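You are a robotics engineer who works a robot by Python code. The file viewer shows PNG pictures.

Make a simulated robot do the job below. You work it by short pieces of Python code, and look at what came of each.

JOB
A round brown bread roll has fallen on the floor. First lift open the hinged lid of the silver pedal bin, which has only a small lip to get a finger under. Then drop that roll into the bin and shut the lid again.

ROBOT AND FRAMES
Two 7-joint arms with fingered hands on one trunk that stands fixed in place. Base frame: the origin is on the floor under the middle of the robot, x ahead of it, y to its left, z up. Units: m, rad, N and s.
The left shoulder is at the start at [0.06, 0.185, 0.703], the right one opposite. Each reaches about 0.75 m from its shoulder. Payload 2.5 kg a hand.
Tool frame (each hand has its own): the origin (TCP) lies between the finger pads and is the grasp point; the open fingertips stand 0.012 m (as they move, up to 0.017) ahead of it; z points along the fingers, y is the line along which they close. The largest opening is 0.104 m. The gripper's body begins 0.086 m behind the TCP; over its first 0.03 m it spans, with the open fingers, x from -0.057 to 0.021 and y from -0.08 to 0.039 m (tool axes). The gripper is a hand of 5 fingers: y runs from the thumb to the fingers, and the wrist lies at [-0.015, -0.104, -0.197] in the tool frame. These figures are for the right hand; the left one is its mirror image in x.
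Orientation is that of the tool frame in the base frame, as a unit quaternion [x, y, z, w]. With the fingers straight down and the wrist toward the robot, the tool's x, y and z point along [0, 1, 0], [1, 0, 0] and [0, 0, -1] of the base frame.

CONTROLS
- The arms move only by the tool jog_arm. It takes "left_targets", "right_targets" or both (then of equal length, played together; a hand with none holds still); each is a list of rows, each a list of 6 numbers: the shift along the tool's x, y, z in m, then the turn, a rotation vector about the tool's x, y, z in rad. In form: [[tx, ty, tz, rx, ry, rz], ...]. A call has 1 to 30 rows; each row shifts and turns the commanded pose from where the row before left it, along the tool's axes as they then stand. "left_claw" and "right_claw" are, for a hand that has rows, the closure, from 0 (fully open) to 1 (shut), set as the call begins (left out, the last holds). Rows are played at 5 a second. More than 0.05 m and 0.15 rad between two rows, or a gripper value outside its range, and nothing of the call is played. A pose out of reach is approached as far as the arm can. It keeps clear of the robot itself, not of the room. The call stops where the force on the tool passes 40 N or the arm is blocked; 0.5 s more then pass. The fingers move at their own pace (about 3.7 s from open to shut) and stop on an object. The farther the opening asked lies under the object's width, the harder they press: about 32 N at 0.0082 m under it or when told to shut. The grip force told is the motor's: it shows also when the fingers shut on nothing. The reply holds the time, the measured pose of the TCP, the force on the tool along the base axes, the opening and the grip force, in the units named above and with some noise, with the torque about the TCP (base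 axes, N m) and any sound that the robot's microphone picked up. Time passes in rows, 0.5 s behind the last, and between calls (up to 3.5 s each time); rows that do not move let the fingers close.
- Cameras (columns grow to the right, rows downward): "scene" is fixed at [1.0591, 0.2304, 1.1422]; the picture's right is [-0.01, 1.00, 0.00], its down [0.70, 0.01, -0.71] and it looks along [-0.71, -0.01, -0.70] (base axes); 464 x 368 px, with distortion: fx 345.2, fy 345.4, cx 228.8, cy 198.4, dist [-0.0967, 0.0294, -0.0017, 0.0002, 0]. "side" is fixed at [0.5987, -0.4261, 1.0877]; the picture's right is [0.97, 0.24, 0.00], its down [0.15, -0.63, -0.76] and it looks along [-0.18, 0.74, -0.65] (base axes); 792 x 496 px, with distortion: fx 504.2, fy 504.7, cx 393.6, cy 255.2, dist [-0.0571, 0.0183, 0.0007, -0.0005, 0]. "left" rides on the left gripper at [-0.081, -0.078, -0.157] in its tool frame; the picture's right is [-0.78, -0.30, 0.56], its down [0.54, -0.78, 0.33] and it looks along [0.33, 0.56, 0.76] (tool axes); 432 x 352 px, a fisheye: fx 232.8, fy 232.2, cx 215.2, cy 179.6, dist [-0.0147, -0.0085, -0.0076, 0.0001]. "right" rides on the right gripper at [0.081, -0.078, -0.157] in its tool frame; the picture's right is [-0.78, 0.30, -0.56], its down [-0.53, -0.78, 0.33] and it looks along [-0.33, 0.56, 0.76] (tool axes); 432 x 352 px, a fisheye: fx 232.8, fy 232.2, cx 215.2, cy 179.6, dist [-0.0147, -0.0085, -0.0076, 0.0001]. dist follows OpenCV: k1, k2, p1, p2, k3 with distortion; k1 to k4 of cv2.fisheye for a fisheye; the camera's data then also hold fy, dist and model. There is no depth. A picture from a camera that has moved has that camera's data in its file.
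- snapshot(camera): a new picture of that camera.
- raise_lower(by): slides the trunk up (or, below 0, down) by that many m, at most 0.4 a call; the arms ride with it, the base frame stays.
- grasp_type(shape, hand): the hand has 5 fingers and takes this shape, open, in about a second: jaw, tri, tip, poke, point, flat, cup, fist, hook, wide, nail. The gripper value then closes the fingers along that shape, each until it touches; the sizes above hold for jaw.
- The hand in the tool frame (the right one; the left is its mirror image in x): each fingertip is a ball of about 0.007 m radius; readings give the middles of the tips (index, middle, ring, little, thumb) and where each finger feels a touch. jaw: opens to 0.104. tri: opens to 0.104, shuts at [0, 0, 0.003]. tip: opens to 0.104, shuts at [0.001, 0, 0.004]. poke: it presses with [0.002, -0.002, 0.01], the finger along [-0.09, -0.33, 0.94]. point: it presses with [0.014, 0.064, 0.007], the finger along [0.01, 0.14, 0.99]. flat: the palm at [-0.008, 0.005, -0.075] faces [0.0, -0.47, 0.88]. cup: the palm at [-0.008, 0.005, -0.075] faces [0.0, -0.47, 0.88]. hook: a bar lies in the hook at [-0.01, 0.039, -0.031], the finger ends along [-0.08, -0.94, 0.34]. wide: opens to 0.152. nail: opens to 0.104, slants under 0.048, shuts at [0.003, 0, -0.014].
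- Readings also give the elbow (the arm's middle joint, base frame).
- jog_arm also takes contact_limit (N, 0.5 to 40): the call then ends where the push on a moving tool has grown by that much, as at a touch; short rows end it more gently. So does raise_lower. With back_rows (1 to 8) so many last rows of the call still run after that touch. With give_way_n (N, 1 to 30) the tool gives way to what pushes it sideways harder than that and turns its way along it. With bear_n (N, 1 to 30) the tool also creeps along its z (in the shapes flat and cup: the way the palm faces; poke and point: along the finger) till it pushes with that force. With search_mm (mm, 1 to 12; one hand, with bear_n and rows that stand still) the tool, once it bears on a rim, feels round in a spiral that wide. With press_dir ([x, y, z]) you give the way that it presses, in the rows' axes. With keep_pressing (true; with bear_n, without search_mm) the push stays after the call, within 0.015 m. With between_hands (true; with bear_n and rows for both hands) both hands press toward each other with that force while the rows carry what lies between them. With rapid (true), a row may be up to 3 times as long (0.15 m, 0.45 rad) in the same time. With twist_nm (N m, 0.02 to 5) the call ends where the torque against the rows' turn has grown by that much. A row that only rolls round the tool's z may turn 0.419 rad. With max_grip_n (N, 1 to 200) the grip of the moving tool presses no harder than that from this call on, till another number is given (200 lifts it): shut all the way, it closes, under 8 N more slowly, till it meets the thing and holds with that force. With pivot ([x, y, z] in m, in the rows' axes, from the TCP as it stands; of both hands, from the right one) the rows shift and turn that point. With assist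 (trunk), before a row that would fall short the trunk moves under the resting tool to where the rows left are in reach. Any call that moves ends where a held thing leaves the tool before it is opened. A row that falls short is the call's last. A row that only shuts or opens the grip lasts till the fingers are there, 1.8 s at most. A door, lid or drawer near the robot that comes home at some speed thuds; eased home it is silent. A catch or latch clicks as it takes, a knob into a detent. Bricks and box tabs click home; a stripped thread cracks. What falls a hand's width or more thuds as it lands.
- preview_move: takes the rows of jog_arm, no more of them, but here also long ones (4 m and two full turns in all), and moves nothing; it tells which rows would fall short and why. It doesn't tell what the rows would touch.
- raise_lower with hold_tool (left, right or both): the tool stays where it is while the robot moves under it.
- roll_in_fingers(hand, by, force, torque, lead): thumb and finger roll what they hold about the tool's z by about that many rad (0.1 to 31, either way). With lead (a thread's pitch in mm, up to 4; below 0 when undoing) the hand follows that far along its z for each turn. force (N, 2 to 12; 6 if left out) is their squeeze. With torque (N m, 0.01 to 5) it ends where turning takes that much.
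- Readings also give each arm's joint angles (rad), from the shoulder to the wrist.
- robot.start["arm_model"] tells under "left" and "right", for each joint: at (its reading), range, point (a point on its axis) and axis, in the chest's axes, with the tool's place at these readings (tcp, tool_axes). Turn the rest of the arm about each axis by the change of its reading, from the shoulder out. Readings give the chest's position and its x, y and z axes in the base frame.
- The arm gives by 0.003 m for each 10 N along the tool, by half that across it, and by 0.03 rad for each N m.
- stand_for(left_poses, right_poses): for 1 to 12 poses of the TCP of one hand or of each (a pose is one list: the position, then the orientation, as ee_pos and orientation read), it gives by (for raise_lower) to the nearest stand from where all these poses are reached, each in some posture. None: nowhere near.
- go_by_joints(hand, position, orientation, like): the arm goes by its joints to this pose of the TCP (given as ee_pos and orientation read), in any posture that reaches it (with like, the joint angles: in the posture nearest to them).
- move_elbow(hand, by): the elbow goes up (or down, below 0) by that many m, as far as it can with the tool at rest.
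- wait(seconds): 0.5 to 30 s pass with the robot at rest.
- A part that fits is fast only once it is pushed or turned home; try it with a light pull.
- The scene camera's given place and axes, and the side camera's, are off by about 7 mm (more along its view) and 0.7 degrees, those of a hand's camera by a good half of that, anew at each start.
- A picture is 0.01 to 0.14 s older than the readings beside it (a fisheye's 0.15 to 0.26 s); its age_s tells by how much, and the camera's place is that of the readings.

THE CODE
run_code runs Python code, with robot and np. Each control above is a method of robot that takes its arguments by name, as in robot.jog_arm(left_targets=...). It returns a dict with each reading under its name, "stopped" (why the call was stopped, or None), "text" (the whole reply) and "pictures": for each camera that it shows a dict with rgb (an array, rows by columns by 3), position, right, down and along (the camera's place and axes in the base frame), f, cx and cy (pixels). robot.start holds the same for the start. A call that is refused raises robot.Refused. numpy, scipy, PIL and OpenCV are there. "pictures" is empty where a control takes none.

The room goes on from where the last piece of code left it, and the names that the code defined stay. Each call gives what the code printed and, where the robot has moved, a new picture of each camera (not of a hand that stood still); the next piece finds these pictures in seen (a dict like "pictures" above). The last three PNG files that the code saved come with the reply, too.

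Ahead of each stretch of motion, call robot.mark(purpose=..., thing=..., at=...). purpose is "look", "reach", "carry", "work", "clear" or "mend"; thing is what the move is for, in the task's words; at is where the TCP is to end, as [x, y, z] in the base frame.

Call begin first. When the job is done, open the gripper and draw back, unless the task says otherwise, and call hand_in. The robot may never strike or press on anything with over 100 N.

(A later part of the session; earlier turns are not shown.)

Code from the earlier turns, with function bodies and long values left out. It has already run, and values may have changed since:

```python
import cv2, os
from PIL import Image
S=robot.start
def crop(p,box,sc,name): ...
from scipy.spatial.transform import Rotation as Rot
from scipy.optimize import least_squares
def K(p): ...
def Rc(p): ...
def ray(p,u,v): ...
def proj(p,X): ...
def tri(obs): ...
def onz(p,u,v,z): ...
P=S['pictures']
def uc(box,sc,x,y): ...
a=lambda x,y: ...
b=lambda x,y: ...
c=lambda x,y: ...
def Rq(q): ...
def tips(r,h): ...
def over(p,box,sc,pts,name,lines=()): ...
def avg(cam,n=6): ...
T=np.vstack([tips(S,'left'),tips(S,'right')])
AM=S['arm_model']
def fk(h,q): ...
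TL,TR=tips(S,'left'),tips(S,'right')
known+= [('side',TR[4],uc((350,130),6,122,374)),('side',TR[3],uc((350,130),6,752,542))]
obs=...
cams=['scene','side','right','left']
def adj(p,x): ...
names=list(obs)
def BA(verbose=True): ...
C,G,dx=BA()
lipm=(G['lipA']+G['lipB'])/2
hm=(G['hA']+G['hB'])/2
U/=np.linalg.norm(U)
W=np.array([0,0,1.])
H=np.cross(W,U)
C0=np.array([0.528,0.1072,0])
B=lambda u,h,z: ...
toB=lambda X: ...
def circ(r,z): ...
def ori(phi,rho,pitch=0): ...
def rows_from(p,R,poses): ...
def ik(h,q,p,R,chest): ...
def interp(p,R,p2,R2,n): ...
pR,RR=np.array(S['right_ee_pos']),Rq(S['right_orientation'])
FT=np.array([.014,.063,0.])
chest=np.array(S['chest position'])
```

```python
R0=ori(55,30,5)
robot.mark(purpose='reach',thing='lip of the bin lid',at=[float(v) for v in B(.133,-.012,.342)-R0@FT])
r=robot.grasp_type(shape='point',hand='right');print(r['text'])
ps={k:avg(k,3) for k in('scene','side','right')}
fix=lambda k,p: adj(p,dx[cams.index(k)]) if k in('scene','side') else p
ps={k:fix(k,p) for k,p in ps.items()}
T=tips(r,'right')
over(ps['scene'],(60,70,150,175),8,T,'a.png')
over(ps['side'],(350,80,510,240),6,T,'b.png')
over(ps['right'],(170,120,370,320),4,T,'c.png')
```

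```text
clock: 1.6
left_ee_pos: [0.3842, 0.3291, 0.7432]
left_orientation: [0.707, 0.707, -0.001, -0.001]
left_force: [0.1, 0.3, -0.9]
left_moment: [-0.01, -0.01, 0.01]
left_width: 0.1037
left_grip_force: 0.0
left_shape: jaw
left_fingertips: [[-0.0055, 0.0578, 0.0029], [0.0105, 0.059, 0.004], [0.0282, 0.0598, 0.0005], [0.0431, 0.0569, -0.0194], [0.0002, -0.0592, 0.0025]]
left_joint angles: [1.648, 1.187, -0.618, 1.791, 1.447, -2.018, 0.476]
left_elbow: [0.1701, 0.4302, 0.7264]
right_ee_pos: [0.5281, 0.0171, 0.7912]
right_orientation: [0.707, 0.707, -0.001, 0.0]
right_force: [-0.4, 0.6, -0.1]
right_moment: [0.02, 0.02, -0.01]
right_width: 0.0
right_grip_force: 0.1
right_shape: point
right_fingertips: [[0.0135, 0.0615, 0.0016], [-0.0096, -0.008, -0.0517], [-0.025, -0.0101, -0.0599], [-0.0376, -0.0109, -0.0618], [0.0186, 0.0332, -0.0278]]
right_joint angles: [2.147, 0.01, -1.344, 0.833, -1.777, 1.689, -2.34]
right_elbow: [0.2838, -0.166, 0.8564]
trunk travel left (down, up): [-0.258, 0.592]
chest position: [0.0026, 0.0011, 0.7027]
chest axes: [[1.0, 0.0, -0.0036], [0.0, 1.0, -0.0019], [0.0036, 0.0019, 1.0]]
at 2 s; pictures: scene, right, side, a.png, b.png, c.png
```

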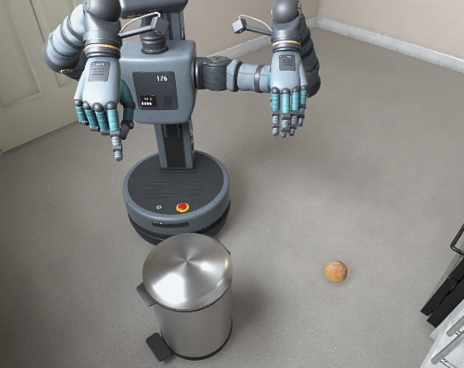

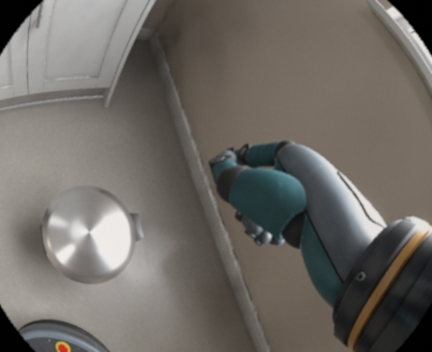

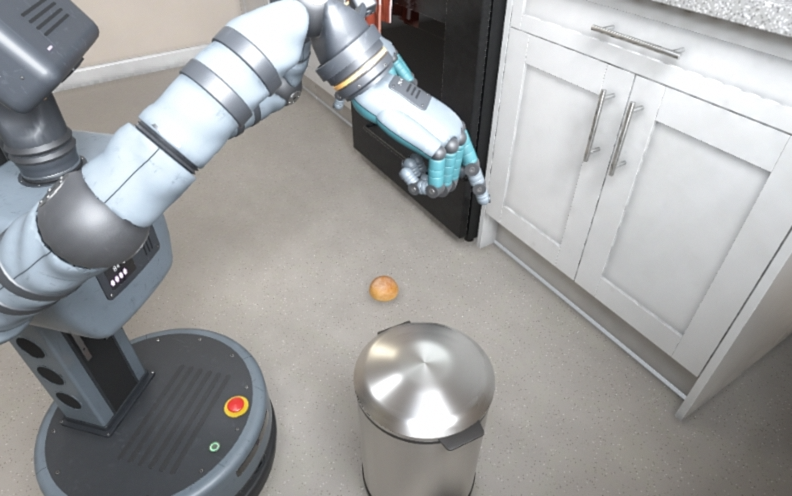

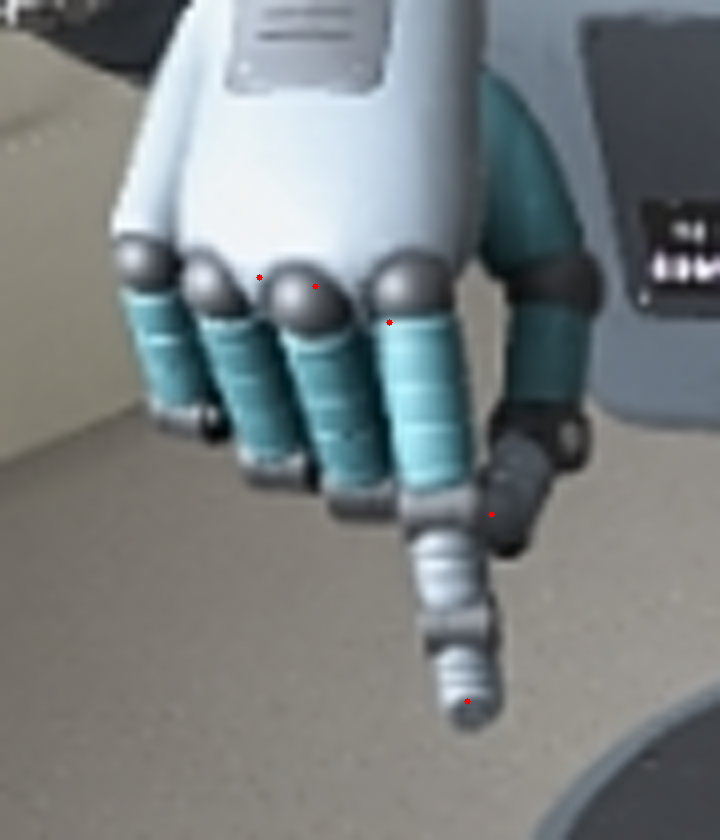

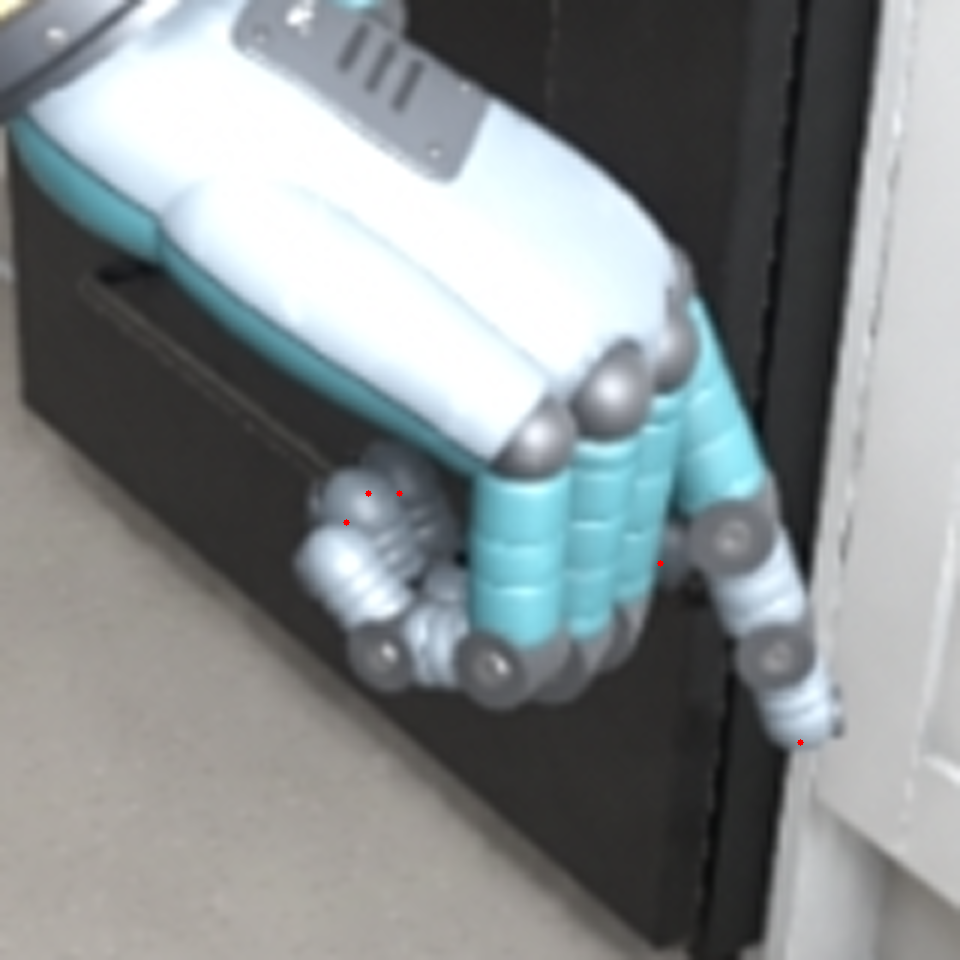

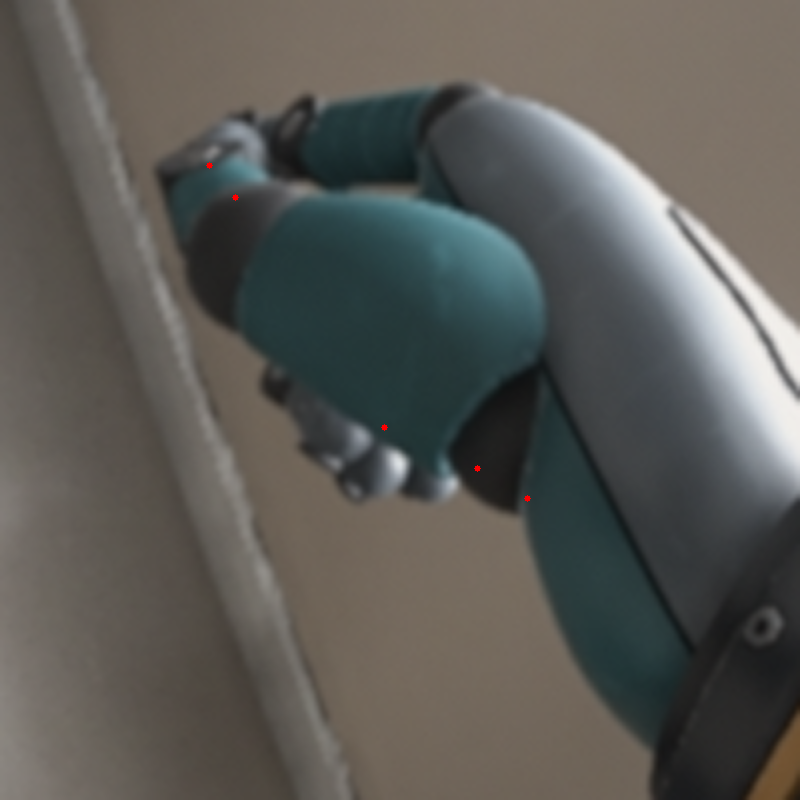

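```python
FT=np.array([.0135,.0615,.0016])
HS=np.array([[.012,.052,-.038,.008],[.011,.033,-.075,.01],[.0186,.033,-.028,.008],[.018,.012,-.021,.009],[.016,-.017,-.034,.012],[.012,-.035,-.075,.018],
 [-.008,.022,-.03,.009],[-.025,.018,-.035,.009],[-.043,.015,-.045,.009],[-.008,-.005,-.033,.008],[-.04,-.005,-.045,.008],[-.048,.025,-.078,.01],[.081,-.078,-.157,.03],[-.015,-.104,-.197,.05]])
HU,HZ=-.123,.360
def lidc(Xb,th):
    du,dz=Xb[...,0]-HU,Xb[...,2]-HZ
    return du*np.cos(th)+dz*np.sin(th),Xb[...,1],-du*np.sin(th)+dz*np.cos(th)
def clear(p,R,th,HS=HS):
    Xb=toB(p+HS[:,:3]@R.T)
    body=np.hypot(np.maximum(np.hypot(Xb[:,0],Xb[:,1])-.123,0),np.maximum(Xb[:,2]-HZ,0))
    s,h,n=lidc(Xb,th)
    lid=np.hypot(np.maximum(np.hypot(s-.123,h)-.124,0),np.maximum(np.abs(n-.018)-.02,0))
    lip=np.sqrt(np.maximum(np.abs(s-.25)-.016,0)**2+np.maximum(np.abs(h)-.037,0)**2+np.maximum(np.abs(n)-.003,0)**2)
    return np.minimum(np.minimum(body,lid),lip)-HS[:,3]
def lidpt(s,h,n,th): return B(HU+s*np.cos(th)-n*np.sin(th),h,HZ+s*np.sin(th)+n*np.cos(th))
for o in [(40,30,0),(45,30,5),(50,30,5),(55,30,5),(50,15,5),(55,0,10),(50,45,5),(60,30,10),(70,30,10)]:
    R=ori(*o);print(o,[(round(float((cl:=clear(lidpt(.256,-.012,-.012,t)-R@FT,R,t)).min()),3),int(cl.argmin())) for t in np.radians([0,20,45,70,90,105])])
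```

```text
(40, 30, 0) [(-0.004, 3), (0.004, 2), (0.002, 7), (0.004, 8), (0.008, 8), (0.013, 2)]
(45, 30, 5) [(-0.002, 3), (0.003, 2), (0.005, 2), (0.008, 2), (0.012, 2), (0.015, 2)]
(50, 30, 5) [(0.001, 3), (0.003, 2), (0.006, 2), (0.01, 2), (0.014, 2), (0.016, 8)]
(55, 30, 5) [(0.003, 2), (0.003, 2), (0.007, 2), (0.012, 2), (0.016, 2), (0.015, 8)]
(50, 15, 5) [(0.001, 3), (0.005, 2), (0.006, 2), (0.009, 7), (0.003, 8), (-0.002, 8)]
(55, 0, 10) [(0.005, 3), (0.007, 2), (0.008, 2), (0.011, 2), (0.01, 6), (0.001, 10)]
(50, 45, 5) [(0.003, 3), (0.004, 2), (0.009, 2), (0.013, 2), (0.018, 2), (0.021, 6)]
(60, 30, 10) [(0.003, 2), (0.004, 2), (0.008, 2), (0.013, 2), (0.017, 2), (0.02, 8)]
(70, 30, 10) [(0.004, 2), (0.007, 2), (0.012, 2), (0.017, 2), (0.021, 2), (0.024, 7)]
at 2 s; pictures: none, as the robot has not moved
```

```python
from scipy.interpolate import CubicSpline
from scipy.spatial.transform import RotationSpline, Slerp
def pose(r,h): return np.array(r[h+'_ee_pos']),Rq(r[h+'_orientation'])
def path(keys,v=.04,w=.13,ease=True,pt=np.zeros(3)):
    """smooth path through key poses (TCP p,R); pt = tool point that is splined"""
    Pp=np.array([p+R@pt for p,R in keys]);Rs=Rot.from_matrix([R for p,R in keys])
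    d=[max(np.linalg.norm(Pp[i+1]-Pp[i])/v,(Rs[i].inv()*Rs[i+1]).magnitude()/w,1e-3) for i in range(len(keys)-1)]
    t=np.r_[0,np.cumsum(d)];cs=CubicSpline(t,Pp,bc_type='natural');rs=RotationSpline(t,Rs)
    tt=np.linspace(0,t[-1],600);RR_=rs(tt);PP=cs(tt)-RR_.apply(pt)
    ds=np.maximum(np.linalg.norm(np.diff(PP,axis=0),axis=1)/v,(RR_[:-1].inv()*RR_[1:]).magnitude()/w)
    s=np.r_[0,np.cumsum(ds)]
    n=1
    while True:
        k=np.arange(n);sp=np.minimum(1,np.minimum(k+1,n-k)/3.) if ease else np.ones(n)
        if sp.sum()>=s[-1]:break
        n+=1
    ti=np.interp(np.cumsum(sp)/sp.sum()*s[-1],s,tt)
    return [(cs(x)-rs(x).apply(pt),rs(x).as_matrix()) for x in ti]
def brief(r,h):
    print('stopped:',r['stopped'],'clock',r['clock'])
    for l in r['text'].split('\n'):
        o='left' if h=='right' else 'right'
        if h=='both' or not l.startswith((o+'_','clock','chest axes')): print('  ',l)
R0=ori(63,25,6)
p,R=pose(r,'right')
Rm=Slerp([0,1],Rot.from_matrix([R,R0]))(.8).as_matrix()
keys=[(p,R),(B(.185,-.025,.46)-Rm@FT,Rm),(B(.165,-.02,.340)-R0@FT,R0)]
pl=path(keys,pt=FT);print(len(pl),[round(float(clear(a_,b_,0).min()),3) for a_,b_ in pl])
arc=[(lidpt(.256,-.01,-.012,t)-R0@FT,R0) for t in np.radians([0,25,50,75,105])]
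pv=robot.preview_move(right_targets=rows_from(p,R,pl+arc))['text'];print(pv)
if pv.startswith('every row'):
    robot.mark(purpose='reach',thing='lip of the bin lid',at=[float(v) for v in pl[-1][0]])
    r=robot.jog_arm(right_targets=rows_from(p,R,pl));brief(r,'right');cmdR=pl[-1]
    print(toB(tips(r,'right')).round(4))
```

```text
15 [0.395, 0.375, 0.346, 0.316, 0.284, 0.253, 0.221, 0.189, 0.157, 0.125, 0.096, 0.07, 0.048, 0.033, 0.028]
right hand would fall short: row 14, 15, 16 (row 14: joint 7 at its end (1 is at the shoulder); short by 0.016 m and 0.035 rad; another posture of the arm reaches the last pose; with assist the robot looks for a place from which the rows are in reach)
right fingertips at the last pose, as now bent (base frame): [[0.406, 0.237, 0.611], [0.347, 0.171, 0.625], [0.34, 0.16, 0.612], [0.335, 0.156, 0.602], [0.389, 0.206, 0.629]]
at 2 s; pictures: scene, side
```

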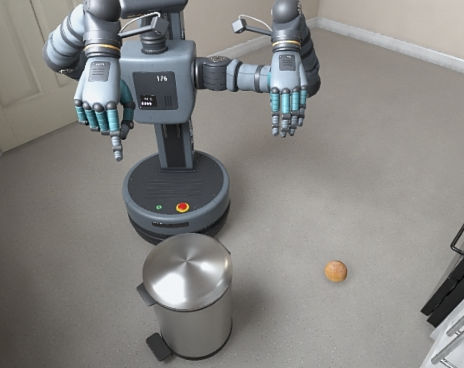

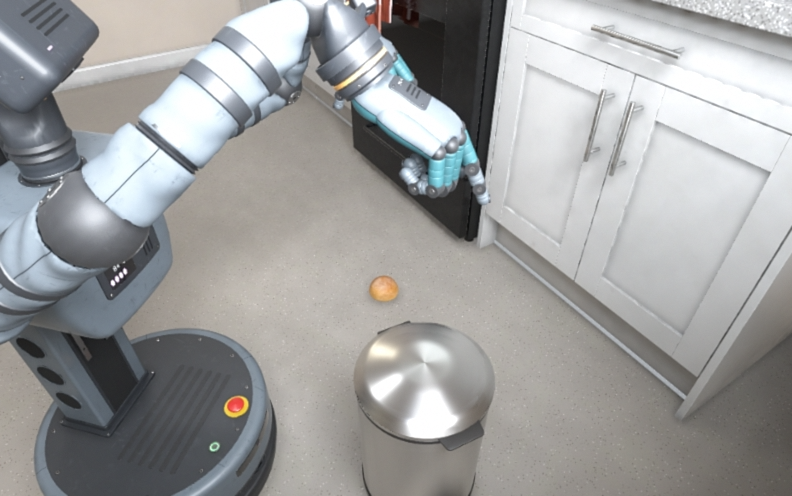

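```python
def simq(h,q,pl,chest):
    out=[]
    for a_,b_ in pl:
        q,e=ik(h,np.array(q),a_,b_,chest);out.append(np.r_[q,e])
    return np.array(out)
np.set_printoptions(suppress=True,linewidth=160)
for o in [(55,30,8),(55,40,8),(60,40,10),(55,50,8),(60,50,10),(55,60,5)]:
    R0=ori(*o)
    Rm=Slerp([0,1],Rot.from_matrix([R,R0]))(.8).as_matrix()
    keys=[(p,R),(B(.165,-.04,.46)-Rm@FT,Rm),(B(.16,-.035,.340)-R0@FT,R0)]
    pl=path(keys,pt=FT)
    arc=[(lidpt(.256,-.01,-.012,t)-R0@FT,R0) for t in np.radians([-2,25,50,75,105])]
    print(o,[(round(float((cl:=clear(lidpt(.256,-.012,-.012,t)-R0@FT,R0,t)).min()),3),int(cl.argmin())) for t in np.radians([0,20,45,90])])
    print(robot.preview_move(right_targets=rows_from(p,R,pl+arc))['text'].split('\n')[0])
    print(simq('right',r['right_joint angles'],pl+arc,chest)[[-6,-5,-3,-1]].round(2))
```

```text
(55, 30, 8) [(0.003, 2), (0.003, 2), (0.007, 2), (0.016, 2)]
every row is in reach
[[ 0.65  0.47 -0.83  0.95 -1.07  0.72 -2.76  0.01]
 [ 0.67  0.41 -0.87  0.96 -1.12  0.64 -2.7   0.  ]
 [ 0.91  0.63 -0.94  1.81 -1.91  0.72 -1.36  0.03]
 [ 0.95  0.03 -1.11  2.09 -2.68  1.26 -0.62  0.02]]
(55, 40, 8) [(0.004, 3), (0.004, 2), (0.009, 2), (0.018, 2)]
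every row is in reach
[[ 0.74  0.51 -0.93  0.99 -1.16  0.74 -2.44  0.01]
 [ 0.76  0.44 -0.98  1.   -1.22  0.67 -2.37  0.  ]
 [ 1.07  0.63 -1.05  1.77 -1.79  0.79 -1.21  0.02]
 [ 1.18  0.06 -1.17  2.03 -2.46  1.24 -0.38  0.01]]
(60, 40, 10) [(0.005, 2), (0.005, 2), (0.01, 2), (0.02, 2)]
every row is in reach
[[ 0.81  0.47 -0.94  0.87 -1.15  0.86 -2.53  0.01]
 [ 0.82  0.41 -0.98  0.88 -1.19  0.79 -2.47  0.  ]
 [ 1.13  0.63 -1.09  1.68 -1.62  0.82 -1.4   0.02]
 [ 1.25  0.11 -1.18  1.99 -2.3   1.15 -0.48  0.02]]
(55, 50, 8) [(0.005, 3), (0.006, 2), (0.012, 2), (0.02, 6)]
every row is in reach
[[ 0.83  0.51 -1.    0.97 -1.23  0.82 -2.18  0.  ]
 [ 0.85  0.44 -1.05  0.97 -1.28  0.76 -2.11  0.  ]
 [ 1.19  0.61 -1.11  1.68 -1.65  0.89 -1.12  0.02]
 [ 1.35  0.08 -1.21  1.95 -2.22  1.18 -0.24  0.01]]
(60, 50, 10) [(0.006, 3), (0.008, 2), (0.013, 2), (0.022, 6)]
every row is in reach
[[ 0.89  0.46 -1.01  0.85 -1.21  0.93 -2.29  0.  ]
 [ 0.91  0.39 -1.04  0.85 -1.25  0.87 -2.22  0.  ]
 [ 1.23  0.59 -1.11  1.6  -1.53  0.95 -1.3   0.02]
 [ 1.4   0.11 -1.21  1.9  -2.08  1.12 -0.38  0.02]]
(55, 60, 5) [(0.008, 2), (0.009, 2), (0.015, 2), (0.021, 6)]
every row is in reach
[[ 0.91  0.44 -1.    0.82 -1.21  0.97 -2.07  0.  ]
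 [ 0.92  0.38 -1.03  0.82 -1.24  0.91 -2.01  0.  ]
 [ 1.24  0.57 -1.1   1.57 -1.49  0.97 -1.1   0.02]
 [ 1.41  0.11 -1.21  1.87 -2.04  1.09 -0.18  0.02]]
at 2 s; pictures: scene, side
```

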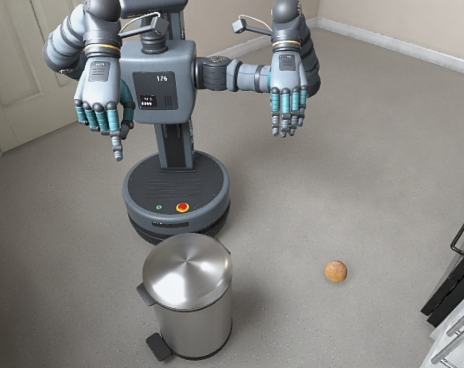

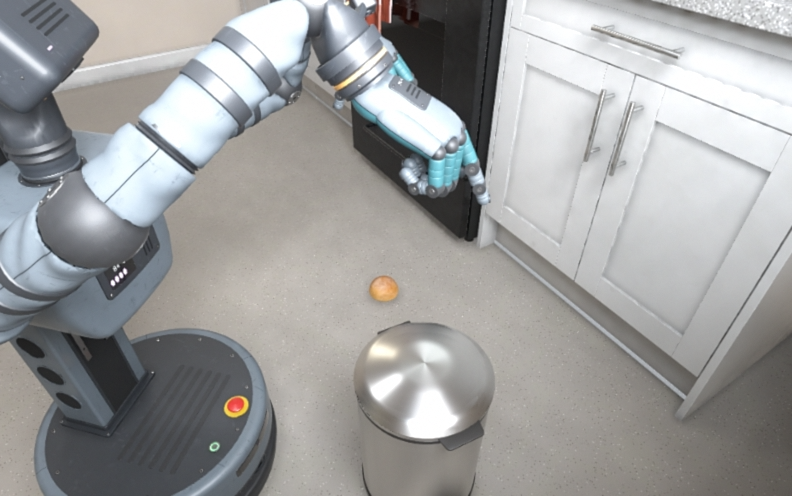

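```python
R0=ori(56,55,6)
Rm=Slerp([0,1],Rot.from_matrix([R,R0]))(.8).as_matrix()
keys=[(p,R),(B(.165,-.04,.46)-Rm@FT,Rm),(B(.162,-.033,.342)-R0@FT,R0)]
pl=path(keys,pt=FT);print(len(pl),[round(float(clear(a_,b_,0).min()),3) for a_,b_ in pl])
arc=[(lidpt(.256,-.01,-.012,t)-R0@FT,R0) for t in np.radians([-2,25,50,75,105])]
pv=robot.preview_move(right_targets=rows_from(p,R,pl+arc))['text'];print(pv)
if pv.startswith('every row'):
    robot.mark(purpose='reach',thing='lip of the bin lid',at=[float(v) for v in B(.134,-.012,.342)-R0@FT])
    r=robot.jog_arm(right_targets=rows_from(p,R,pl));brief(r,'right');cmdR=pl[-1]
    print(toB(tips(r,'right')).round(4))
    ps={k:fix(k,avg(k,3)) for k in('scene','side','right')}
    T=np.vstack([tips(r,'right')[[0,4]],G['lipA'],G['lipB'],G['apex'],G['rootA'],G['rootB']])
    over(ps['scene'],(80,240,200,340),8,T,'a.png')
    over(ps['side'],(380,356,540,496),6,T,'b.png')
    over(ps['right'],(60,60,360,300),3,T,'c.png',[circ(.123,.363)])
```

```text
15 [0.397, 0.38, 0.354, 0.328, 0.299, 0.269, 0.239, 0.208, 0.176, 0.142, 0.108, 0.075, 0.051, 0.039, 0.032]
every row is in reach
right fingertips at the last pose, as now bent (base frame): [[0.406, 0.237, 0.611], [0.352, 0.183, 0.659], [0.339, 0.173, 0.652], [0.329, 0.17, 0.646], [0.396, 0.211, 0.639]]
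stopped: None clock 5.8
   right_ee_pos: [0.5592, -0.0421, 0.3845]
   right_orientation: [0.697, 0.257, 0.171, -0.648]
   right_force: [-0.6, -0.2, 0.4]
   right_moment: [0.03, 0.02, -0.01]
   right_width: 0.0961
   right_grip_force: 0.1
   right_shape: point
   right_fingertips: [[0.0139, 0.0617, -0.0002], [-0.0087, -0.0073, -0.0567], [-0.026, -0.0091, -0.0627], [-0.0366, -0.0105, -0.0668], [0.0186, 0.0311, -0.0268]]
   right_joint angles: [0.892, 0.442, -0.986, 0.824, -1.192, 0.935, -2.189]
   right_elbow: [0.2637, -0.2834, 0.5533]
   right joints allow a turn about the tool's z of: [0.349, -0.524]
   trunk travel left (down, up): [-0.258, 0.592]
   chest position: [0.003, 0.0002, 0.703]
[[ 0.1651 -0.0345  0.3422]
 [ 0.1755 -0.1116  0.3913]
 [ 0.1727 -0.128   0.3835]
 [ 0.1712 -0.1384  0.379 ]
 [ 0.177  -0.0591  0.3725]]
at 6 s; pictures: scene, right, side, a.png, b.png, c.png
```

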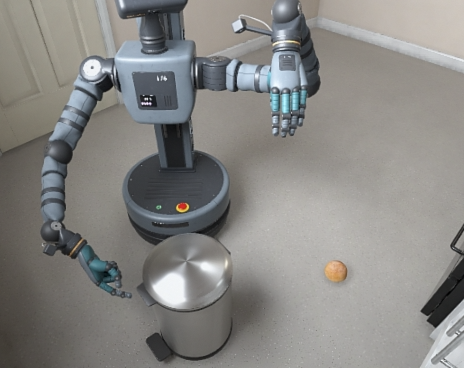

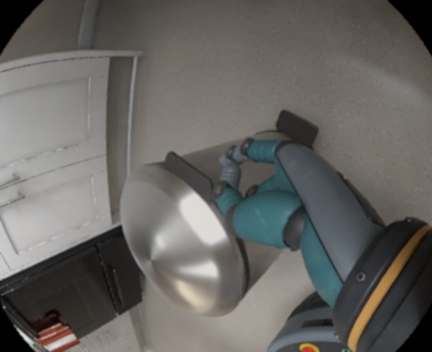

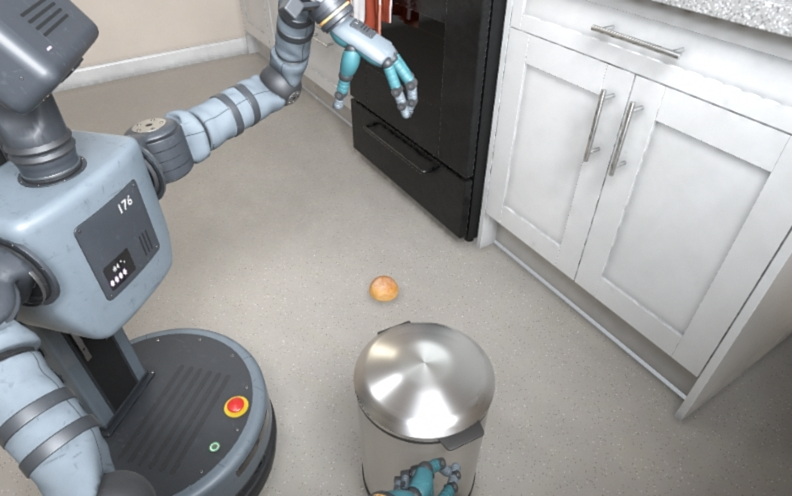

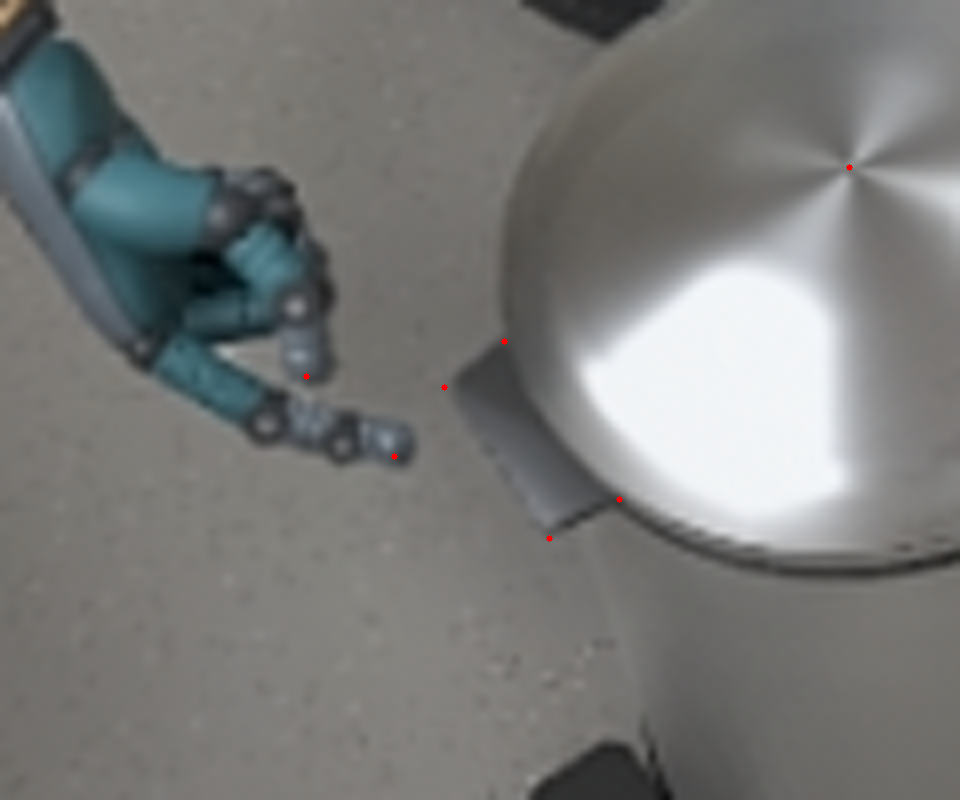

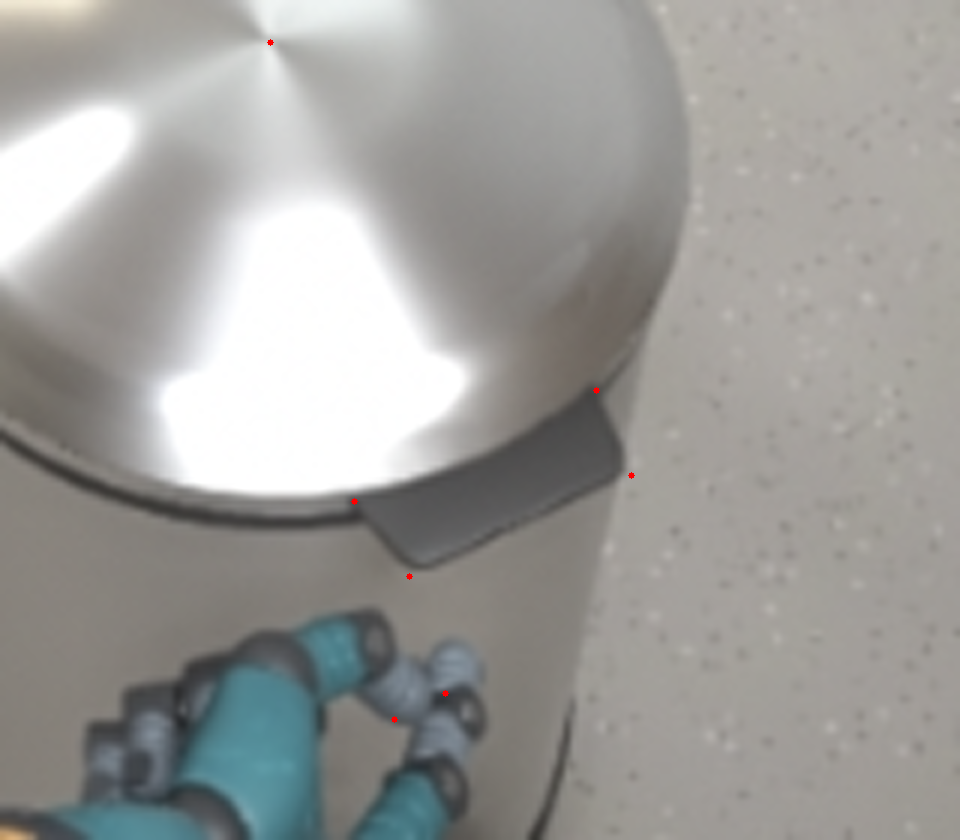

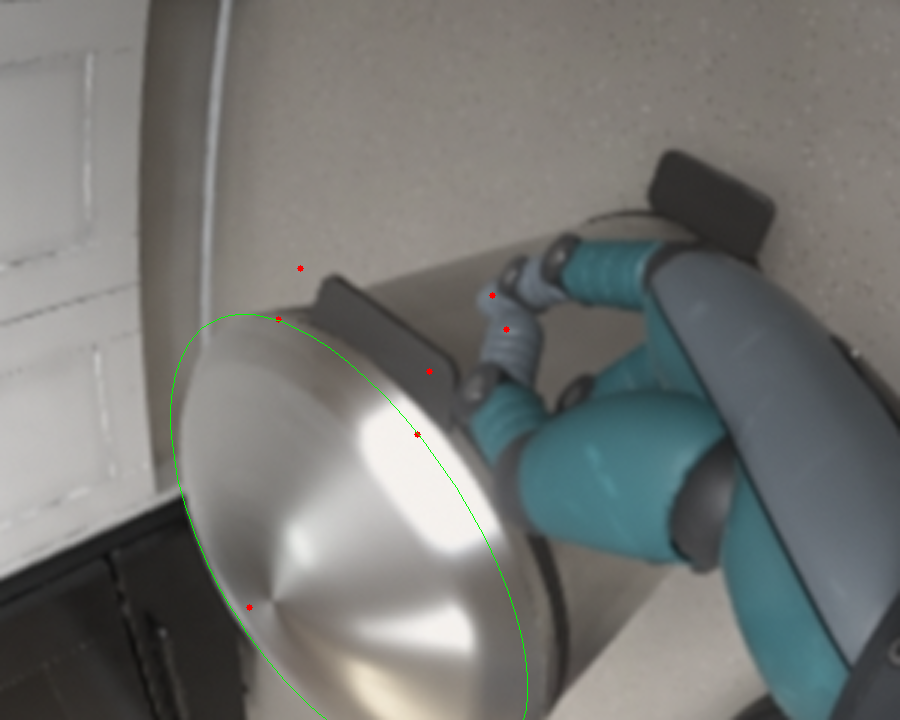

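```python
raw={k:avg(k,3) for k in('right',)}
T=tips(r,'right')
VW={'scene':('scene',P['scene']),'side':('side',P['side']),'right':('right',P['right']),'left':('left',P['left']),'r2':('right',raw['right'])}
known+=[('scene',T[0],uc((80,240),8,393,443)),('side',T[0],uc((380,356),6,456,667)),('r2',T[0],uc((60,60),3,494,300)),
        ('scene',T[4],uc((80,240),8,308,358)),('side',T[4],uc((380,356),6,406,692)),('r2',T[4],uc((60,60),3,514,330))]
def adjc(p,x): # errors in the camera's own axes
    M=Rc(p).T;return adj(p,np.r_[M@x[:3],M@x[3:]])
obs['apex'].append(('r2',uc((60,60),3,273,602)))
obs['lipB'].append(('r2',uc((60,60),3,330,272)))
obs['lipA'].append(('r2',uc((60,60),3,461,363)))
obs['rootB'].append(('r2',uc((60,60),3,310,318)))
def BA2():
    X0=np.array([G[n] for n in names])
    def res(x):
        C={v:adjc(p,x[6*cams.index(k):][:6]) for v,(k,p) in VW.items()};X=x[24:].reshape(-1,3);r=[]
        for i,k in enumerate(cams):
            s=1 if i<2 else .6
            r+=list(x[6*i:6*i+3]/(np.array([.005,.005,.008])*s))+list(x[6*i+3:6*i+6]/(.009*s))
        for k,Xk,px in known: r+=list((proj(C[k],Xk)[0]-px)/(1.0 if k in cams else 2.))
        for n,Xn in zip(names,X):
            for k,px in obs[n]: r+=list((proj(C[k],Xn)[0]-px)/(.4 if n=='apex' else .9))
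        r.append((X[names.index('roll')][2]-.022)/.005)
        return np.array(r)
    s=least_squares(res,np.r_[np.zeros(24),X0.ravel()],x_scale=.01)
    print(s.cost,s.x[:24].reshape(4,6).round(4))
    return dict(zip(names,s.x[24:].reshape(-1,3))),s.x[:24].reshape(4,6)
G,dxc=BA2()
fix=lambda k,p: adjc(p,dxc[cams.index(k)])
for n in names: print(n,G[n].round(4),toB(G[n]).round(4))
ps={k:fix(k,avg(k,3)) for k in('scene','side','right')}
TT=np.vstack([T[[0,4]],G['lipA'],G['lipB'],G['apex'],G['rootA'],G['rootB']])
over(ps['scene'],(80,240,200,340),8,TT,'a.png')
over(ps['side'],(380,356,540,496),6,TT,'b.png')
over(ps['right'],(130,120,280,280),6,TT,'c.png')
```

```text
30.72199218734709 [[ 0.0016 -0.0047 -0.0153 -0.0001 -0.0032  0.0032]
 [ 0.0048 -0.0099 -0.0101 -0.0041 -0.003   0.0024]
 [-0.0019 -0.0011 -0.0056 -0.0018 -0.0039 -0.0038]
 [-0.0006  0.0013  0.007   0.0009 -0.0018  0.0008]]
apex [0.5254 0.1072 0.3919] [-0.0017 -0.002   0.3919]
lipA [ 0.5915 -0.0259  0.3542] [ 0.1431 -0.0355  0.3542]
lipB [0.6431 0.0181 0.3536] [0.1419 0.0323 0.3536]
rootA [ 0.5729 -0.0085  0.3557] [ 0.1179 -0.0388  0.3557]
rootB [0.6314 0.0393 0.3558] [0.1181 0.0367 0.3558]
hA [0.4205 0.1807 0.3591] [-0.1251 -0.0364  0.3591]
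hB [0.4737 0.2253 0.3583] [-0.1257  0.0331  0.3583]
roll [0.3071 0.6368 0.0178] [-0.5493  0.1658  0.0178]
estop [0.161  0.0416 0.2252] [-0.1824 -0.3251  0.2252]
at 6 s; pictures: a.png, b.png, c.png
```

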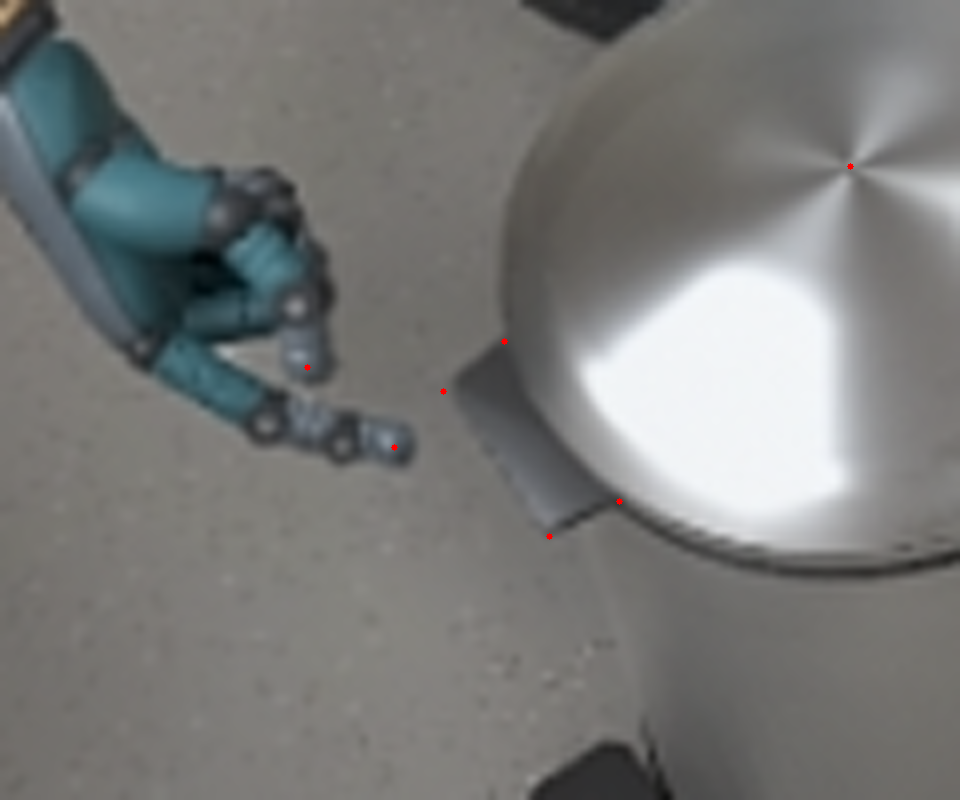

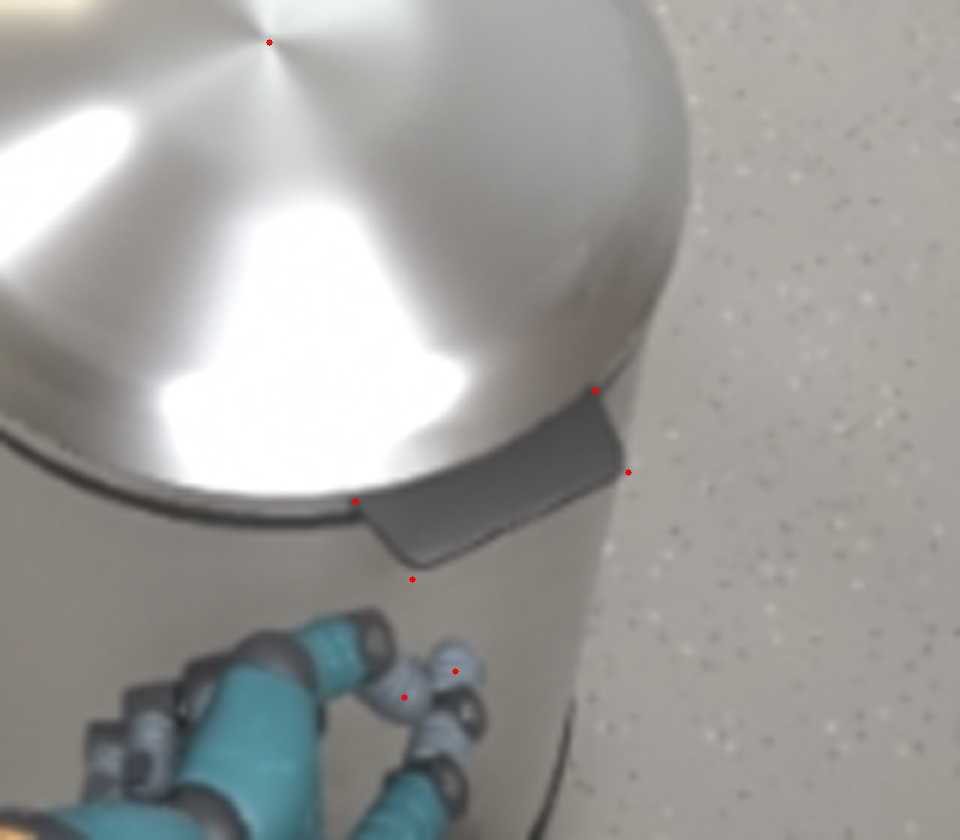

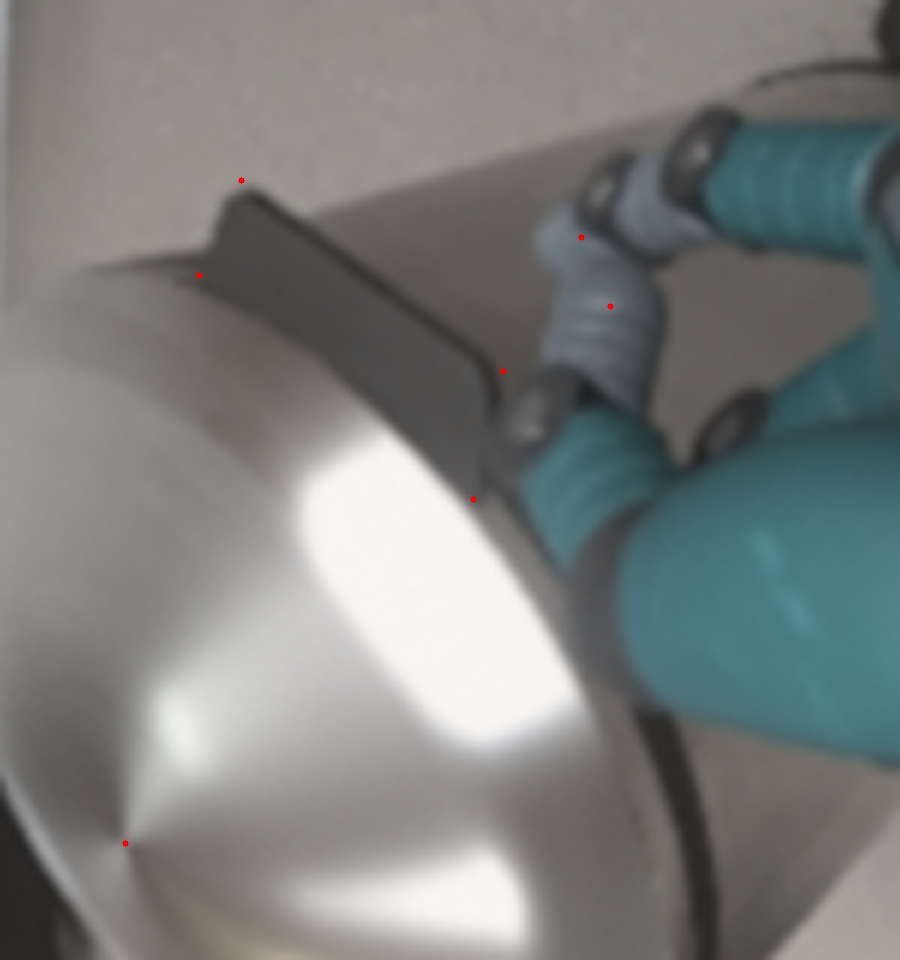

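```python
C0=np.array([0.5254,0.1072,0]);HU,HZ=-.122,.352
FT=np.array([.0139,.0617,0.])
print('cmd-meas',(cmdR[0]-pose(r,'right')[0]).round(4))
wp=[B(.156,-.027,.339),B(.144,-.021,.338),B(.134,-.016,.339),B(.1325,-.015,.345)]+[lidpt(.254,-.015,-.008,np.radians(t)) for t in(3,6,9)]
pl=[(x-R0@FT,R0) for x in wp]
robot.mark(purpose='work',thing='lid of the pedal bin',at=[float(v) for v in lidpt(.252,-.015,-.008,np.radians(95))-R0@FT])
r=robot.jog_arm(right_targets=rows_from(*cmdR,pl),contact_limit=6);brief(r,'right');cmdR=pl[-1]
print(toB(tips(r,'right')).round(4))
ps={k:fix(k,avg(k,3)) for k in('scene','side','right')}
T=tips(r,'right')[[0,4]]
over(ps['scene'],(80,220,240,340),6,T,'a.png')
over(ps['side'],(340,306,540,496),5,T,'b.png')
over(ps['right'],(130,100,300,280),5,T,'c.png')
```

```text
cmd-meas [-0.0002  0.0017  0.0001]
stopped: None clock 9.6
   right_ee_pos: [0.5479, -0.0035, 0.4266]
   right_orientation: [0.697, 0.258, 0.169, -0.647]
   right_force: [0.0, -0.7, -1.6]
   right_moment: [0.01, 0.06, -0.02]
   right_width: 0.0
   right_grip_force: 0.1
   right_shape: point
   right_fingertips: [[0.0139, 0.0617, -0.0002], [-0.0087, -0.0073, -0.0567], [-0.026, -0.0091, -0.0627], [-0.0366, -0.0105, -0.0668], [0.0186, 0.0311, -0.0268]]
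   right_touch: [[0.0163, 0.0529, -0.0163], -, -, -, -]
   right_joint angles: [0.93, 0.504, -1.063, 1.101, -1.293, 0.845, -1.895]
   right_elbow: [0.261, -0.298, 0.5621]
   right joints allow a turn about the tool's z of: [0.698, -0.698]
   trunk travel left (down, up): [-0.258, 0.592]
   chest position: [0.0031, 0.0002, 0.703]
[[ 0.1297 -0.0167  0.3842]
 [ 0.1403 -0.0936  0.4336]
 [ 0.1375 -0.1101  0.4258]
 [ 0.1361 -0.1205  0.4213]
 [ 0.1416 -0.0411  0.4147]]
at 10 s; pictures: scene, right, side, a.png, b.png, c.png
```

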